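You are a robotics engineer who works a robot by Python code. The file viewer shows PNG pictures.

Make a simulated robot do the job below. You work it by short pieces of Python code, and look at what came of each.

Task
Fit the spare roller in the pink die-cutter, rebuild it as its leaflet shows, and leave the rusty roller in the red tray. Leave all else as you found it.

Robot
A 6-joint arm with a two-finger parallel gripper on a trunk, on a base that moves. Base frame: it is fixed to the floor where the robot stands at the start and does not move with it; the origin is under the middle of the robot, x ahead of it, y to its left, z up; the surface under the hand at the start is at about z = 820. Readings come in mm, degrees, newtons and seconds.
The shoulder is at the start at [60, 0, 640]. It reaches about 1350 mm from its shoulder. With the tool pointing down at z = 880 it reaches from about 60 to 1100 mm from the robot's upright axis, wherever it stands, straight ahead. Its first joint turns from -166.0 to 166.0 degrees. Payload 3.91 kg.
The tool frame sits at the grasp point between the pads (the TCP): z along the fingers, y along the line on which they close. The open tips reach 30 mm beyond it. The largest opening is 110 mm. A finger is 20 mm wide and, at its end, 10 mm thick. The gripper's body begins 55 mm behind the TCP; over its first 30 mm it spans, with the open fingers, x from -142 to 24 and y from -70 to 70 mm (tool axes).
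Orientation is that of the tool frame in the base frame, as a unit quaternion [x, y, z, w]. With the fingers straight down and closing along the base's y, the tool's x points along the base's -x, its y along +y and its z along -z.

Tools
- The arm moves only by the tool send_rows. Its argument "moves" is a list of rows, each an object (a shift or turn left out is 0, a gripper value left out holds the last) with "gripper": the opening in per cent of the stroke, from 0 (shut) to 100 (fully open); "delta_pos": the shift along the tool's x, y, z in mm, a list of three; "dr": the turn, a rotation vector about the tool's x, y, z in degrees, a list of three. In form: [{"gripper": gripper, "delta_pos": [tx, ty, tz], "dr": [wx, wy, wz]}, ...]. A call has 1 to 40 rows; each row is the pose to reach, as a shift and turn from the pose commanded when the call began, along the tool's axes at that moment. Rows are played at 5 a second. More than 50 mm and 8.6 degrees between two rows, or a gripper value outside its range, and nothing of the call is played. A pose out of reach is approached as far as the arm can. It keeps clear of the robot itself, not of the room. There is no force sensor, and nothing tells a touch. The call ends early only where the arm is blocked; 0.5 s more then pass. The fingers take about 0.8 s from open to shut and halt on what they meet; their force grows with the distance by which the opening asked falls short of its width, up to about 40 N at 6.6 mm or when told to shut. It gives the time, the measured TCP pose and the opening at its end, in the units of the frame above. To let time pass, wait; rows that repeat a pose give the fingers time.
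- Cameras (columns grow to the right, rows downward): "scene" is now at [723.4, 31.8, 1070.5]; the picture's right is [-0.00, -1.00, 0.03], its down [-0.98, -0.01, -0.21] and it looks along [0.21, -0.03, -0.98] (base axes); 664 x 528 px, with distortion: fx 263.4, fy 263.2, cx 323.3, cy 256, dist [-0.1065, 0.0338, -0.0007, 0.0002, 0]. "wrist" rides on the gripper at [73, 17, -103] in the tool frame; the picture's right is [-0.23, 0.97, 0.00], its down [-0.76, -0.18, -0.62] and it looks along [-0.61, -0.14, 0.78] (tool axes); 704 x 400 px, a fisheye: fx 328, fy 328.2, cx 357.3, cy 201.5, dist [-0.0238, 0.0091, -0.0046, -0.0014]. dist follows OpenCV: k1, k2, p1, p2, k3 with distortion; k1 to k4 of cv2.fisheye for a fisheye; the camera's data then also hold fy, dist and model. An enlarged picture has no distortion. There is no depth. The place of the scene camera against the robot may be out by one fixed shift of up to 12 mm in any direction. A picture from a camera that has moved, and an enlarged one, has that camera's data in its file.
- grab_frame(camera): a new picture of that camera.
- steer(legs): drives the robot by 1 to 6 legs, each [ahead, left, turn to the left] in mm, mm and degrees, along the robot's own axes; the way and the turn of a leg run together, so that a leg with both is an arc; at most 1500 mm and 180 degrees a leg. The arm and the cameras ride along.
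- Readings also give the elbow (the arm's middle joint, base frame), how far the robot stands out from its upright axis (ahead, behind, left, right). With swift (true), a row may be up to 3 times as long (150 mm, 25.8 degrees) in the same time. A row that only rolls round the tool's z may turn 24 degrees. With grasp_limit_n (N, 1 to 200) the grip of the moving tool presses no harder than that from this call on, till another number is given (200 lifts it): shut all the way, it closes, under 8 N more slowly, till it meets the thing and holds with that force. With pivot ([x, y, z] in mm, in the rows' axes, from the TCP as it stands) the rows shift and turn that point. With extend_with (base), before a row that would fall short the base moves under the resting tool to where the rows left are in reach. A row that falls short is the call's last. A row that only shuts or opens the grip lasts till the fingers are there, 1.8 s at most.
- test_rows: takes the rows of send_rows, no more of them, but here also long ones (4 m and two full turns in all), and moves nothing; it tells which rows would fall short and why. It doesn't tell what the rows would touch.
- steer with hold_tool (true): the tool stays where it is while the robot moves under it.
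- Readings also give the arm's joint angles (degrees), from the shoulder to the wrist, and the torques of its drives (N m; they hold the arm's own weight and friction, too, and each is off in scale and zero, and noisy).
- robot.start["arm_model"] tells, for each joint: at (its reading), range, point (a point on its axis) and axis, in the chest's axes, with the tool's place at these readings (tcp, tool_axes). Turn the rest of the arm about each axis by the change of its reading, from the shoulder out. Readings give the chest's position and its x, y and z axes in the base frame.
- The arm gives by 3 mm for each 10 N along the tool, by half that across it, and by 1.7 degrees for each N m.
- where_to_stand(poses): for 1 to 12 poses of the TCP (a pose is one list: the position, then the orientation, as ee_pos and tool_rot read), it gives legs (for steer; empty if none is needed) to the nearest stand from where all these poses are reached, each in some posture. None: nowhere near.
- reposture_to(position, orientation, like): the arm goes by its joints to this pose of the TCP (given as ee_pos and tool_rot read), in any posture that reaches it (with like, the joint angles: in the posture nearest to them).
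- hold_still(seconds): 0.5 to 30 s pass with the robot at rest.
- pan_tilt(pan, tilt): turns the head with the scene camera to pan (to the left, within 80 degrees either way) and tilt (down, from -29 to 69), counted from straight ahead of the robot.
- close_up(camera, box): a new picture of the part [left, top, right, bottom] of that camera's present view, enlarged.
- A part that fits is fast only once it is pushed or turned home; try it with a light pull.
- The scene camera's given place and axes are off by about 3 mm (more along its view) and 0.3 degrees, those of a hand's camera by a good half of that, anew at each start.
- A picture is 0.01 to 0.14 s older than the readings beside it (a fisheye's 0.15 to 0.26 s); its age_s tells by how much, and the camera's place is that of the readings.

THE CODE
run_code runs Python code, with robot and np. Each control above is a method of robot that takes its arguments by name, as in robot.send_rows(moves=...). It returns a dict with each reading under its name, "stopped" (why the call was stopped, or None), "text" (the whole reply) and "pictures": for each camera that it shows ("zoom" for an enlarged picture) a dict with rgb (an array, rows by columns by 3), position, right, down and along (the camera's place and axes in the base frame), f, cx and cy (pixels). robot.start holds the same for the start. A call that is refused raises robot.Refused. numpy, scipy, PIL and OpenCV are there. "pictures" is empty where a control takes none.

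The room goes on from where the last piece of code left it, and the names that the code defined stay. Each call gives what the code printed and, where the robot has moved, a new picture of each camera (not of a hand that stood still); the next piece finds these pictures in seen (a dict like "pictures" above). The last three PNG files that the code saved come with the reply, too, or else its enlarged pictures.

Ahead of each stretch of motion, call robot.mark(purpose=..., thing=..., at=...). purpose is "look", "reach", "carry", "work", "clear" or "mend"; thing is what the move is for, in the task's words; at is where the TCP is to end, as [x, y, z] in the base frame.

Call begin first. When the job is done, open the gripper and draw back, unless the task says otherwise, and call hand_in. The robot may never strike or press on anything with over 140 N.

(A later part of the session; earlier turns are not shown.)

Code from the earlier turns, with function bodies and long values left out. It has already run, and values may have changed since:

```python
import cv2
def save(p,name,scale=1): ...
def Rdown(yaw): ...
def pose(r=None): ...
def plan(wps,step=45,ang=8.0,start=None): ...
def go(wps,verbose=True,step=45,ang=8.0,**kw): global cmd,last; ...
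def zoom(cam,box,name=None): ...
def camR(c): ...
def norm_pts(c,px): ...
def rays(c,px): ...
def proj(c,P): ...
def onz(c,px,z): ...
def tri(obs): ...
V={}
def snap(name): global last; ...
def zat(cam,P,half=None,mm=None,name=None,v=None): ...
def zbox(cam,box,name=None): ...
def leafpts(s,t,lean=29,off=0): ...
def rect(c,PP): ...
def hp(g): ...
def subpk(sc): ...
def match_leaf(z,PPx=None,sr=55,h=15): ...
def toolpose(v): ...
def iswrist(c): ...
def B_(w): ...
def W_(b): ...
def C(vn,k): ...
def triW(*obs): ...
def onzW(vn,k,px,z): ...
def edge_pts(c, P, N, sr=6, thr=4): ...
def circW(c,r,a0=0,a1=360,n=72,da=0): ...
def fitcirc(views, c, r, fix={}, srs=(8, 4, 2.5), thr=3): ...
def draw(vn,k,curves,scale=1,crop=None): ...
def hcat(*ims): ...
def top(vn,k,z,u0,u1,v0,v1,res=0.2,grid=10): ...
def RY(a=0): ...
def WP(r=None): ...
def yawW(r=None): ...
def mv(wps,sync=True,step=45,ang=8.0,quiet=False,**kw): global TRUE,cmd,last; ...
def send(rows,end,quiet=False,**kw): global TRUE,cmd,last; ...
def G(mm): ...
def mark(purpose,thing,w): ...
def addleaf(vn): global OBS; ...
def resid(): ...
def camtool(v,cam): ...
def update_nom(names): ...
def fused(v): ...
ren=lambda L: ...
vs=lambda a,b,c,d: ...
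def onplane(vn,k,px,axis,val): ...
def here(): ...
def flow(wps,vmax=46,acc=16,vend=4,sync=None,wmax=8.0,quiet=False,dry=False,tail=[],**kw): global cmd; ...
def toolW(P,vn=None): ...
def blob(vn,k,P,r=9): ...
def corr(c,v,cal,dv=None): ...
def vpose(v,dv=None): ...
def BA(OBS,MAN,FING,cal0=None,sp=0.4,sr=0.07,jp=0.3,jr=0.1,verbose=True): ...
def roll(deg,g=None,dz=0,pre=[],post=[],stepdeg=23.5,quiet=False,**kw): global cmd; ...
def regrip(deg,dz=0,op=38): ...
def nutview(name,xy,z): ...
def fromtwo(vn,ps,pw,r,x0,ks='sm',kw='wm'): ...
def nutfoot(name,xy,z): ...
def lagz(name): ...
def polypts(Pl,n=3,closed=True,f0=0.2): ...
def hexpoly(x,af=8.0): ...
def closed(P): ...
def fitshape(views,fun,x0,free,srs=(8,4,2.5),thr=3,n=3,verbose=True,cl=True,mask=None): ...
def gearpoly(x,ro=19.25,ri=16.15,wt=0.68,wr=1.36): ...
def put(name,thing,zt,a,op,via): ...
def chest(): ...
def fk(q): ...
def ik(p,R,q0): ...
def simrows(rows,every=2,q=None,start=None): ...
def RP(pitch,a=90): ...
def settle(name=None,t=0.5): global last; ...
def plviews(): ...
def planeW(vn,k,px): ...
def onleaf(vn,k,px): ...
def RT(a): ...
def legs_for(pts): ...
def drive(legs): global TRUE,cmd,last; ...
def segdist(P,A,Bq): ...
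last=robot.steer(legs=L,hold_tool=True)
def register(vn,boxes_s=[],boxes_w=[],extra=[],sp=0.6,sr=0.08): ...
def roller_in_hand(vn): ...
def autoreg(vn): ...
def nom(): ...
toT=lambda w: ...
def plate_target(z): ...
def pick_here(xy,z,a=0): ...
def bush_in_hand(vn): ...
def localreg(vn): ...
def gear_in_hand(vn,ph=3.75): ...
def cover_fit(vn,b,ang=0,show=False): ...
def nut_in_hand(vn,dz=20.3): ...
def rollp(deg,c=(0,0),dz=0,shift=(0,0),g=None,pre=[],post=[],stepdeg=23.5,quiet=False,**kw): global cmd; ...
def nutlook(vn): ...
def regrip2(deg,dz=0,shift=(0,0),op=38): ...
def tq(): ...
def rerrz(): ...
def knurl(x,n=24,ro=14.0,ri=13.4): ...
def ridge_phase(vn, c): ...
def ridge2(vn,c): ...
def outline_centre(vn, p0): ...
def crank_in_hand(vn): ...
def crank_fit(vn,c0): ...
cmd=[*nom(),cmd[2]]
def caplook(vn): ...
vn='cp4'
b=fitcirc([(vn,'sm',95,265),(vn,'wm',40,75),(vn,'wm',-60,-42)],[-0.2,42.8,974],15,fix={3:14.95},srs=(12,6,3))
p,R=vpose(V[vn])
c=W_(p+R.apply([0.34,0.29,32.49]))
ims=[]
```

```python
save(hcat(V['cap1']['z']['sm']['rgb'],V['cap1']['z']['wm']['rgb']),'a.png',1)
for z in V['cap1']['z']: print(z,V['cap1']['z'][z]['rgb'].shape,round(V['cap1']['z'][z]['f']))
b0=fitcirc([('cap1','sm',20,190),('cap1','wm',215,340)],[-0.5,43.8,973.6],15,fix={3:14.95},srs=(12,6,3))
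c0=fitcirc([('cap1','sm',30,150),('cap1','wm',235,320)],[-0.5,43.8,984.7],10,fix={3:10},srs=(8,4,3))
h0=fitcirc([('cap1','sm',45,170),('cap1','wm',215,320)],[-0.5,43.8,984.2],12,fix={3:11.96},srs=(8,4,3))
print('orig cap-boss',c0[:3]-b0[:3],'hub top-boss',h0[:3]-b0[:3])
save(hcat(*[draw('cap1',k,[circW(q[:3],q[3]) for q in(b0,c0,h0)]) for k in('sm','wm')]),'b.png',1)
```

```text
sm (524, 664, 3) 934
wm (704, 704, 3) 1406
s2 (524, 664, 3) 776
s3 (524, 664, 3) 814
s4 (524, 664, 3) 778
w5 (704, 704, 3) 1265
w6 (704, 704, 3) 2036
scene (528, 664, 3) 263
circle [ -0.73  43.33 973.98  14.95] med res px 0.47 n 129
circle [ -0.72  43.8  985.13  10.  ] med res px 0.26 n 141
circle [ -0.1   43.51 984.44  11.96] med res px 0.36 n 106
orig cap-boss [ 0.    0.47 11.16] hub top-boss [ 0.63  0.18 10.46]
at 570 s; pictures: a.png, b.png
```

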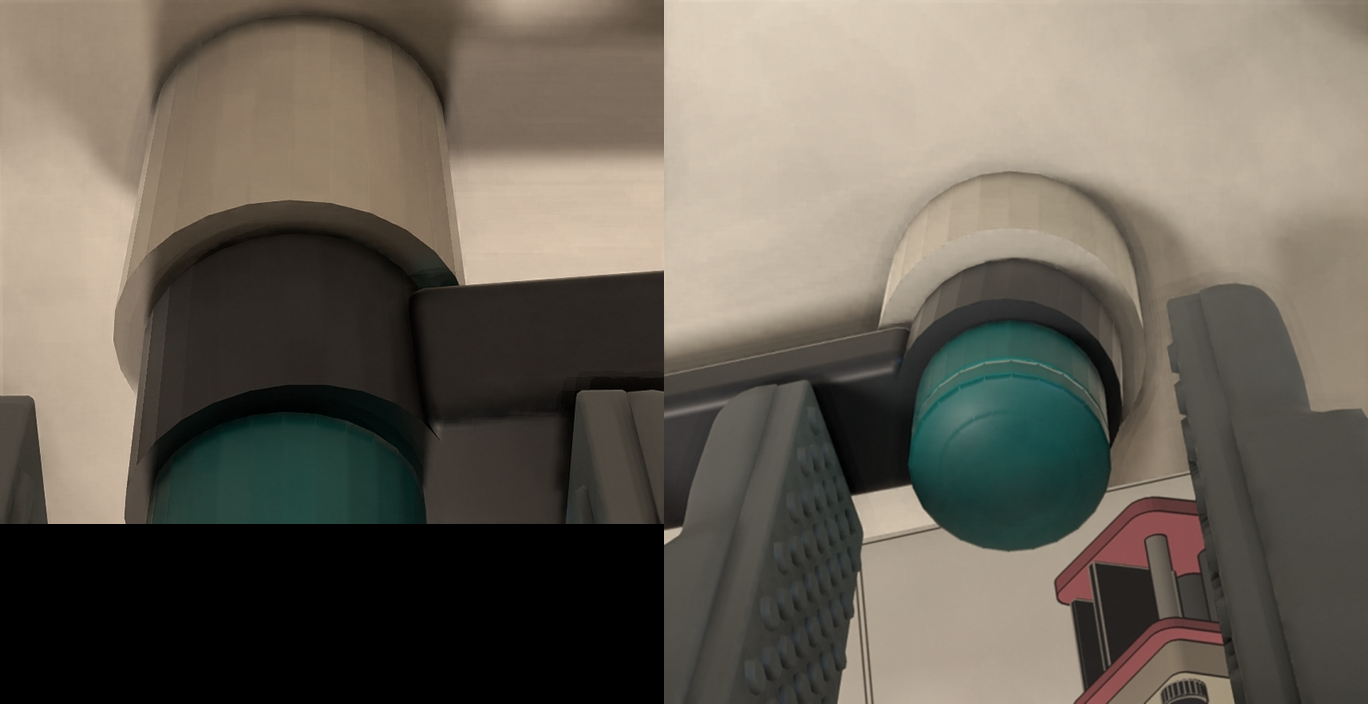

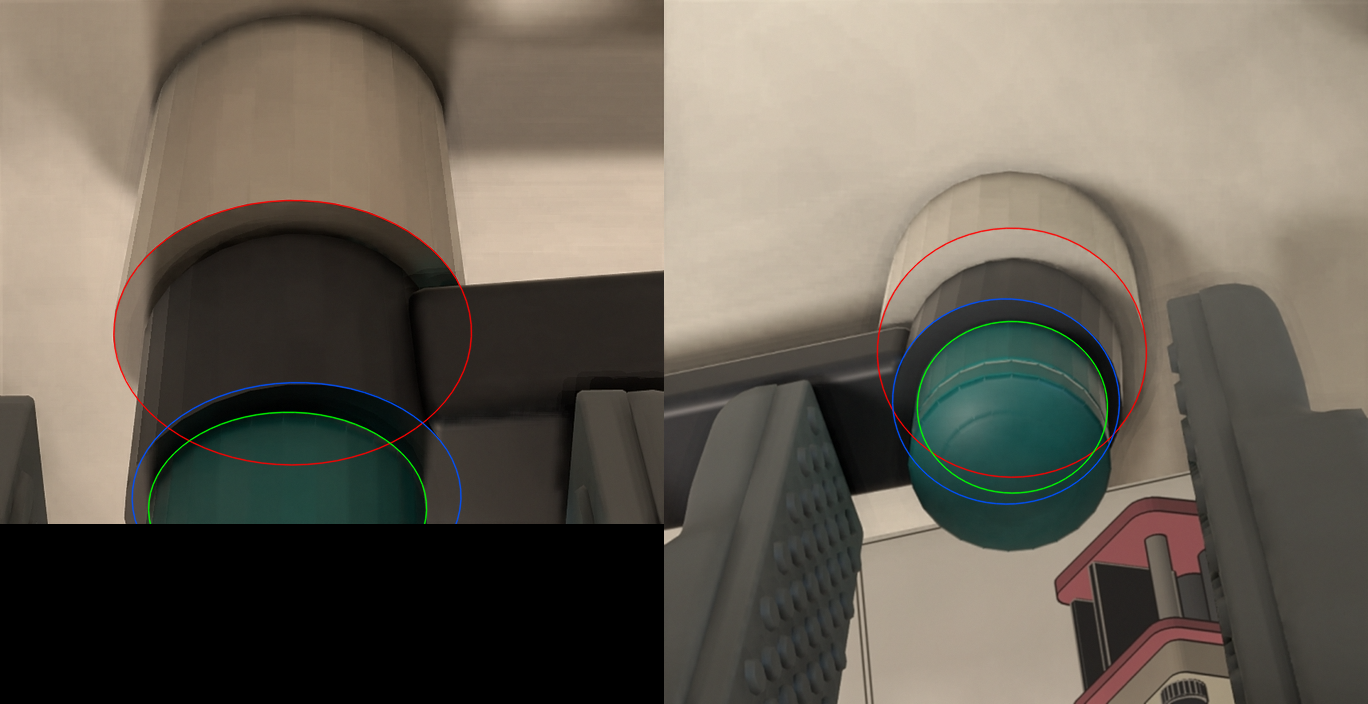

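```python
mark('clear','teal cap',[-0.55,20,1130])
p=W_(cmd[0])
mv([{'w':p+[0,0,-2.2]},{'g':G(40)}],sync=False,quiet=True)
settle('cp5');vn='cp5';p=W_(here()[0])
zat('scene',B_(p+[0,0,-36]),half=80,name='sm');zat('wrist',B_(p+[0,0,-30]),half=52,name='wm')
b=fitcirc([(vn,'sm',100,260),(vn,'wm',35,80),(vn,'wm',-80,-35)],[-0.2,42.9,974.2],15,fix={3:14.95},srs=(12,6,3))
c1=fitcirc([(vn,'sm',120,240),(vn,'wm',-55,55)],[-0.7,42.9,985.4],10,fix={3:10},srs=(10,5,3))
print('cap-boss',c1[:3]-b[:3])
save(hcat(*[draw(vn,k,[circW(q[:3],q[3]) for q in(b,c1)]) for k in('sm','wm')]),'b.png',1)
```

```text
cp5 settled W [  -0.89   42.81 1017.96] rot vs cmd [-0.    0.24 -0.06] lag [-1.51 -2.44 -0.5 ] open 39.7
circle [  0.11  42.93 974.05  14.95] med res px 0.27 n 200
circle [ -0.54  43.52 985.17  10.  ] med res px 0.22 n 119
cap-boss [-0.65  0.59 11.12]
at 572 s; pictures: scene, wrist, b.png
```

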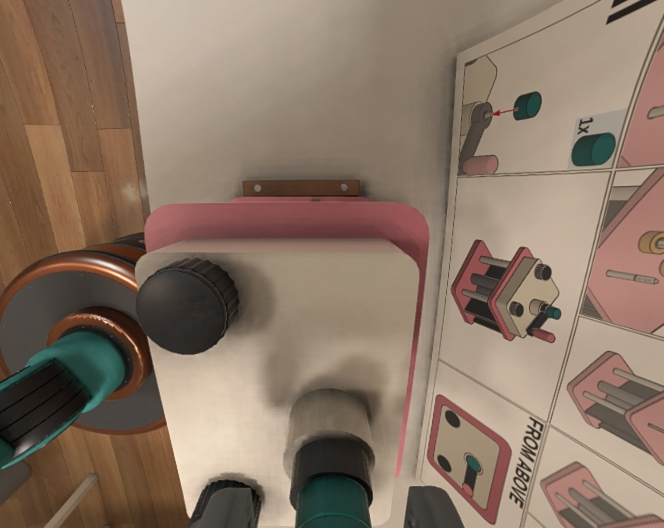

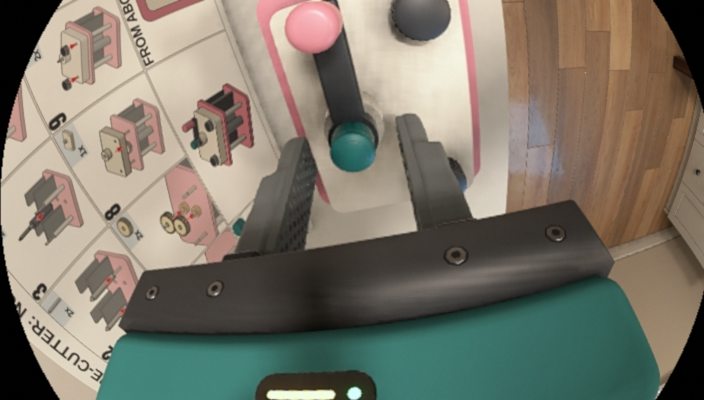

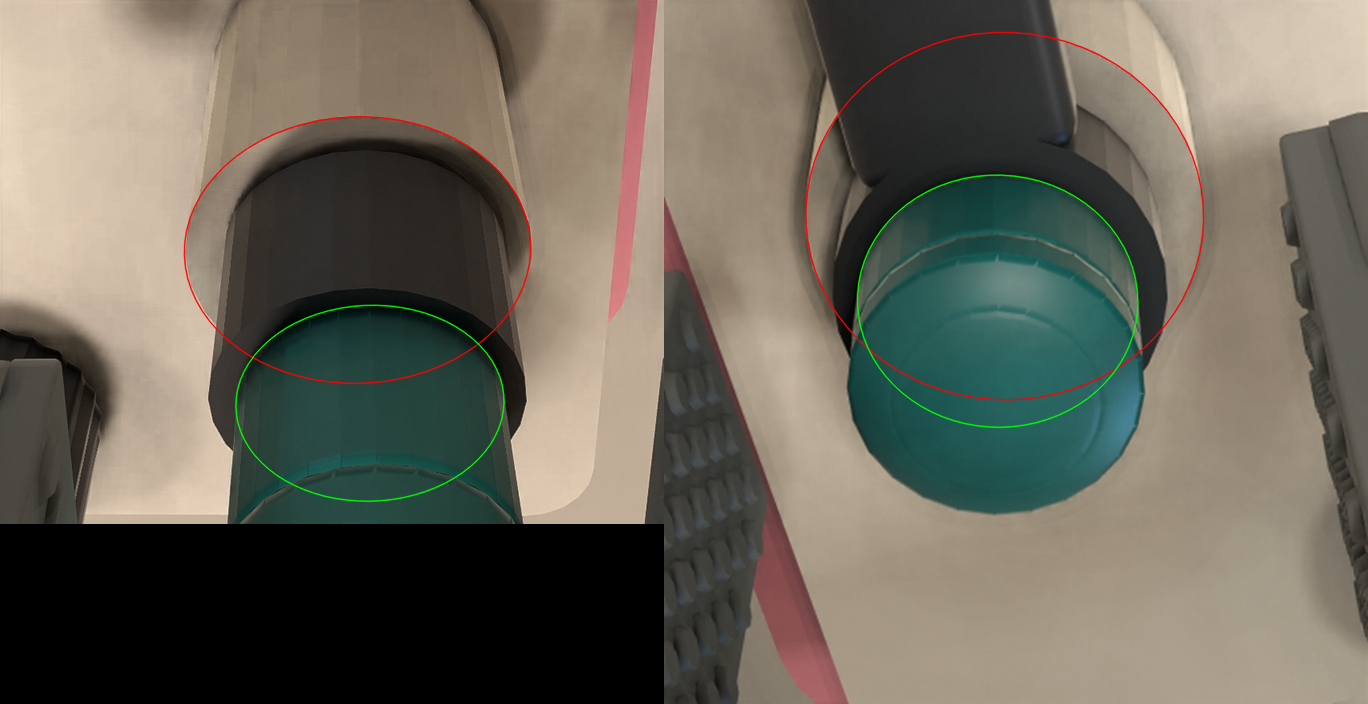

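```python
mark('clear','teal cap',[10,-40,1160])
p=W_(cmd[0])
flow([{'w':[p[0],p[1],1060]},{'w':[10,-40,1160],'g':G(70)}],vend=4)
settle('end',1.0)
zat('scene',B_([0,20,940]),half=130,name='sm');zat('wrist',B_([0,20,930]),half=110,name='wm')
save(hcat(draw('end','sm',[]),draw('end','wm',[])),'b.png',1)
```

```text
t 573.8 W [  10.48  -41.24 1160.2 ] yaw 90.01 err [ 0.48 -1.24  0.2 ] rerr [0.09 0.19 0.  ] lag [-1.91 -2.61  0.23] open 69.7 
   J [-1.0, 0.8, 0.0, 79.8, -0.1, 99.0, -58.1] T [0.17, -25.95, -0.12, -20.2, 0.13, -0.05, -0.11]
end settled W [  10.19  -41.03 1159.94] rot vs cmd [0.09 0.22 0.03] lag [-2.21 -2.4  -0.03] open 69.7
at 575 s; pictures: scene, wrist, b.png
```

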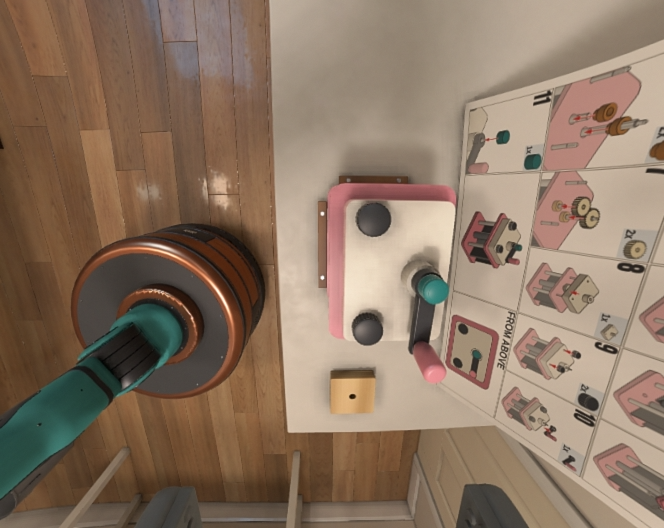

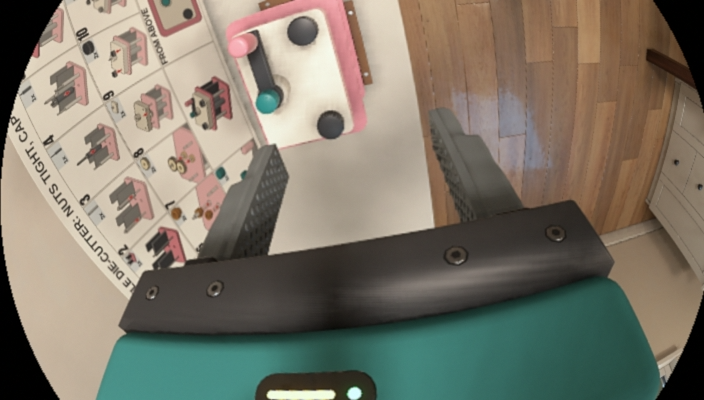

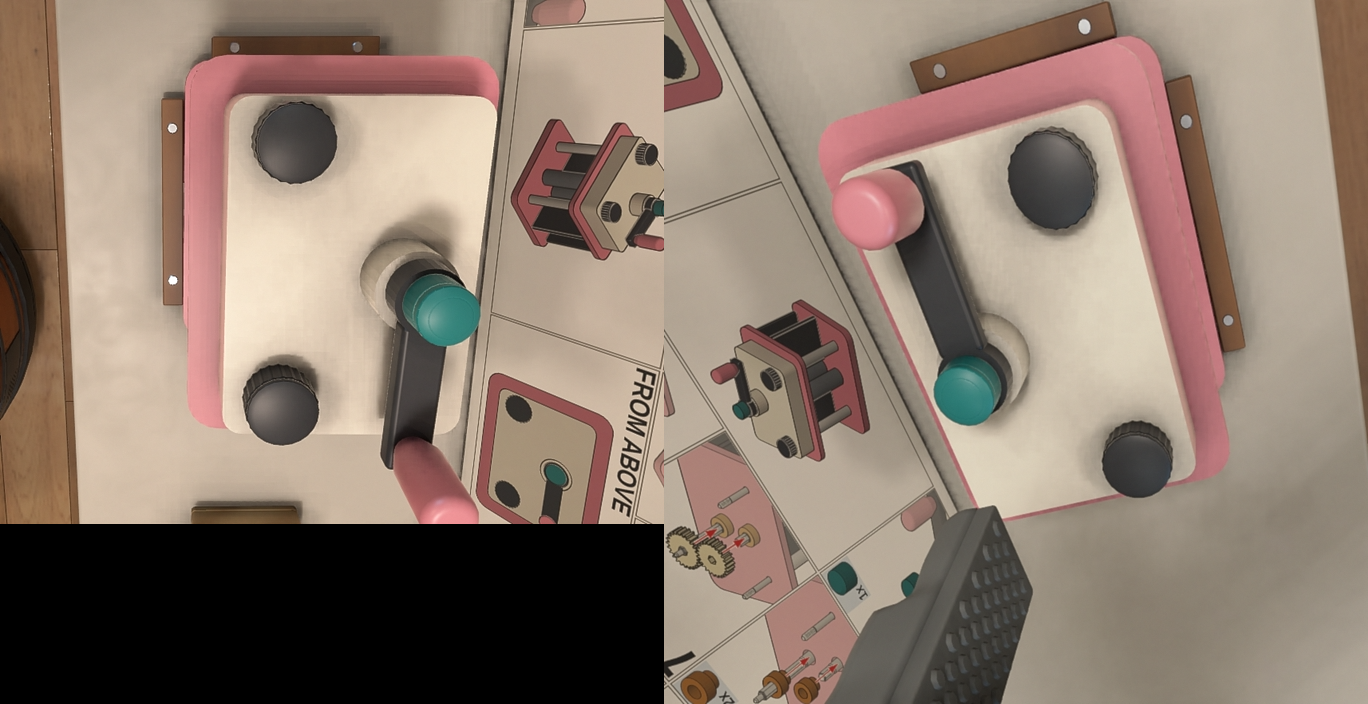

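```python
save(hcat(V['tr3']['scene']['rgb'],V['tr3']['wrist']['rgb']),'a.png',1)
save(hcat(V['ck0']['wrist']['rgb'][140:400,0:260].repeat(2,0).repeat(2,1)),'b.png',1)
```

```text
at 575 s; pictures: a.png, b.png
```

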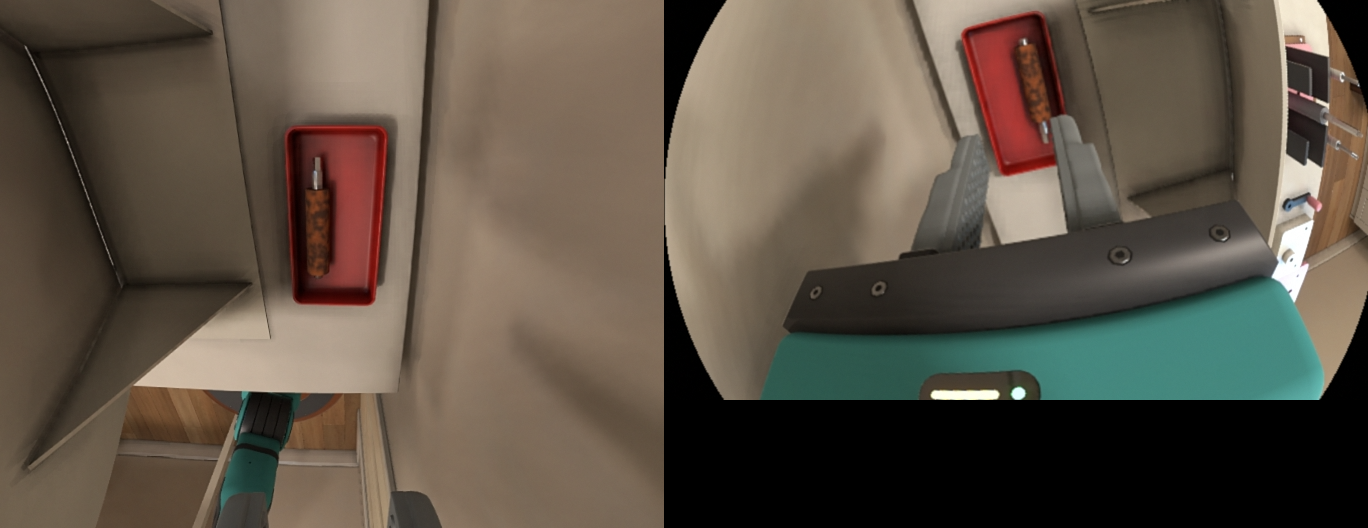

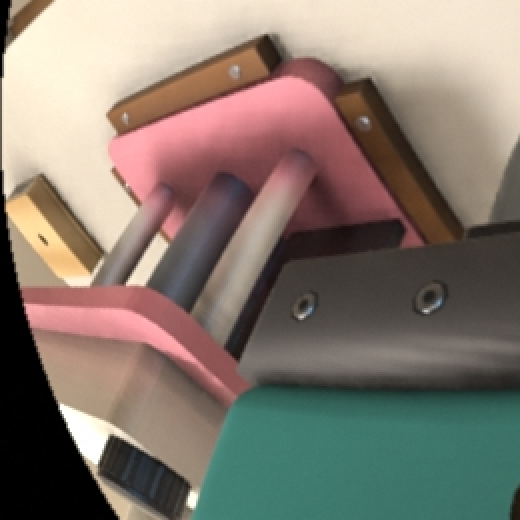

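Request:
hand_in()

```text
Handed in.
```

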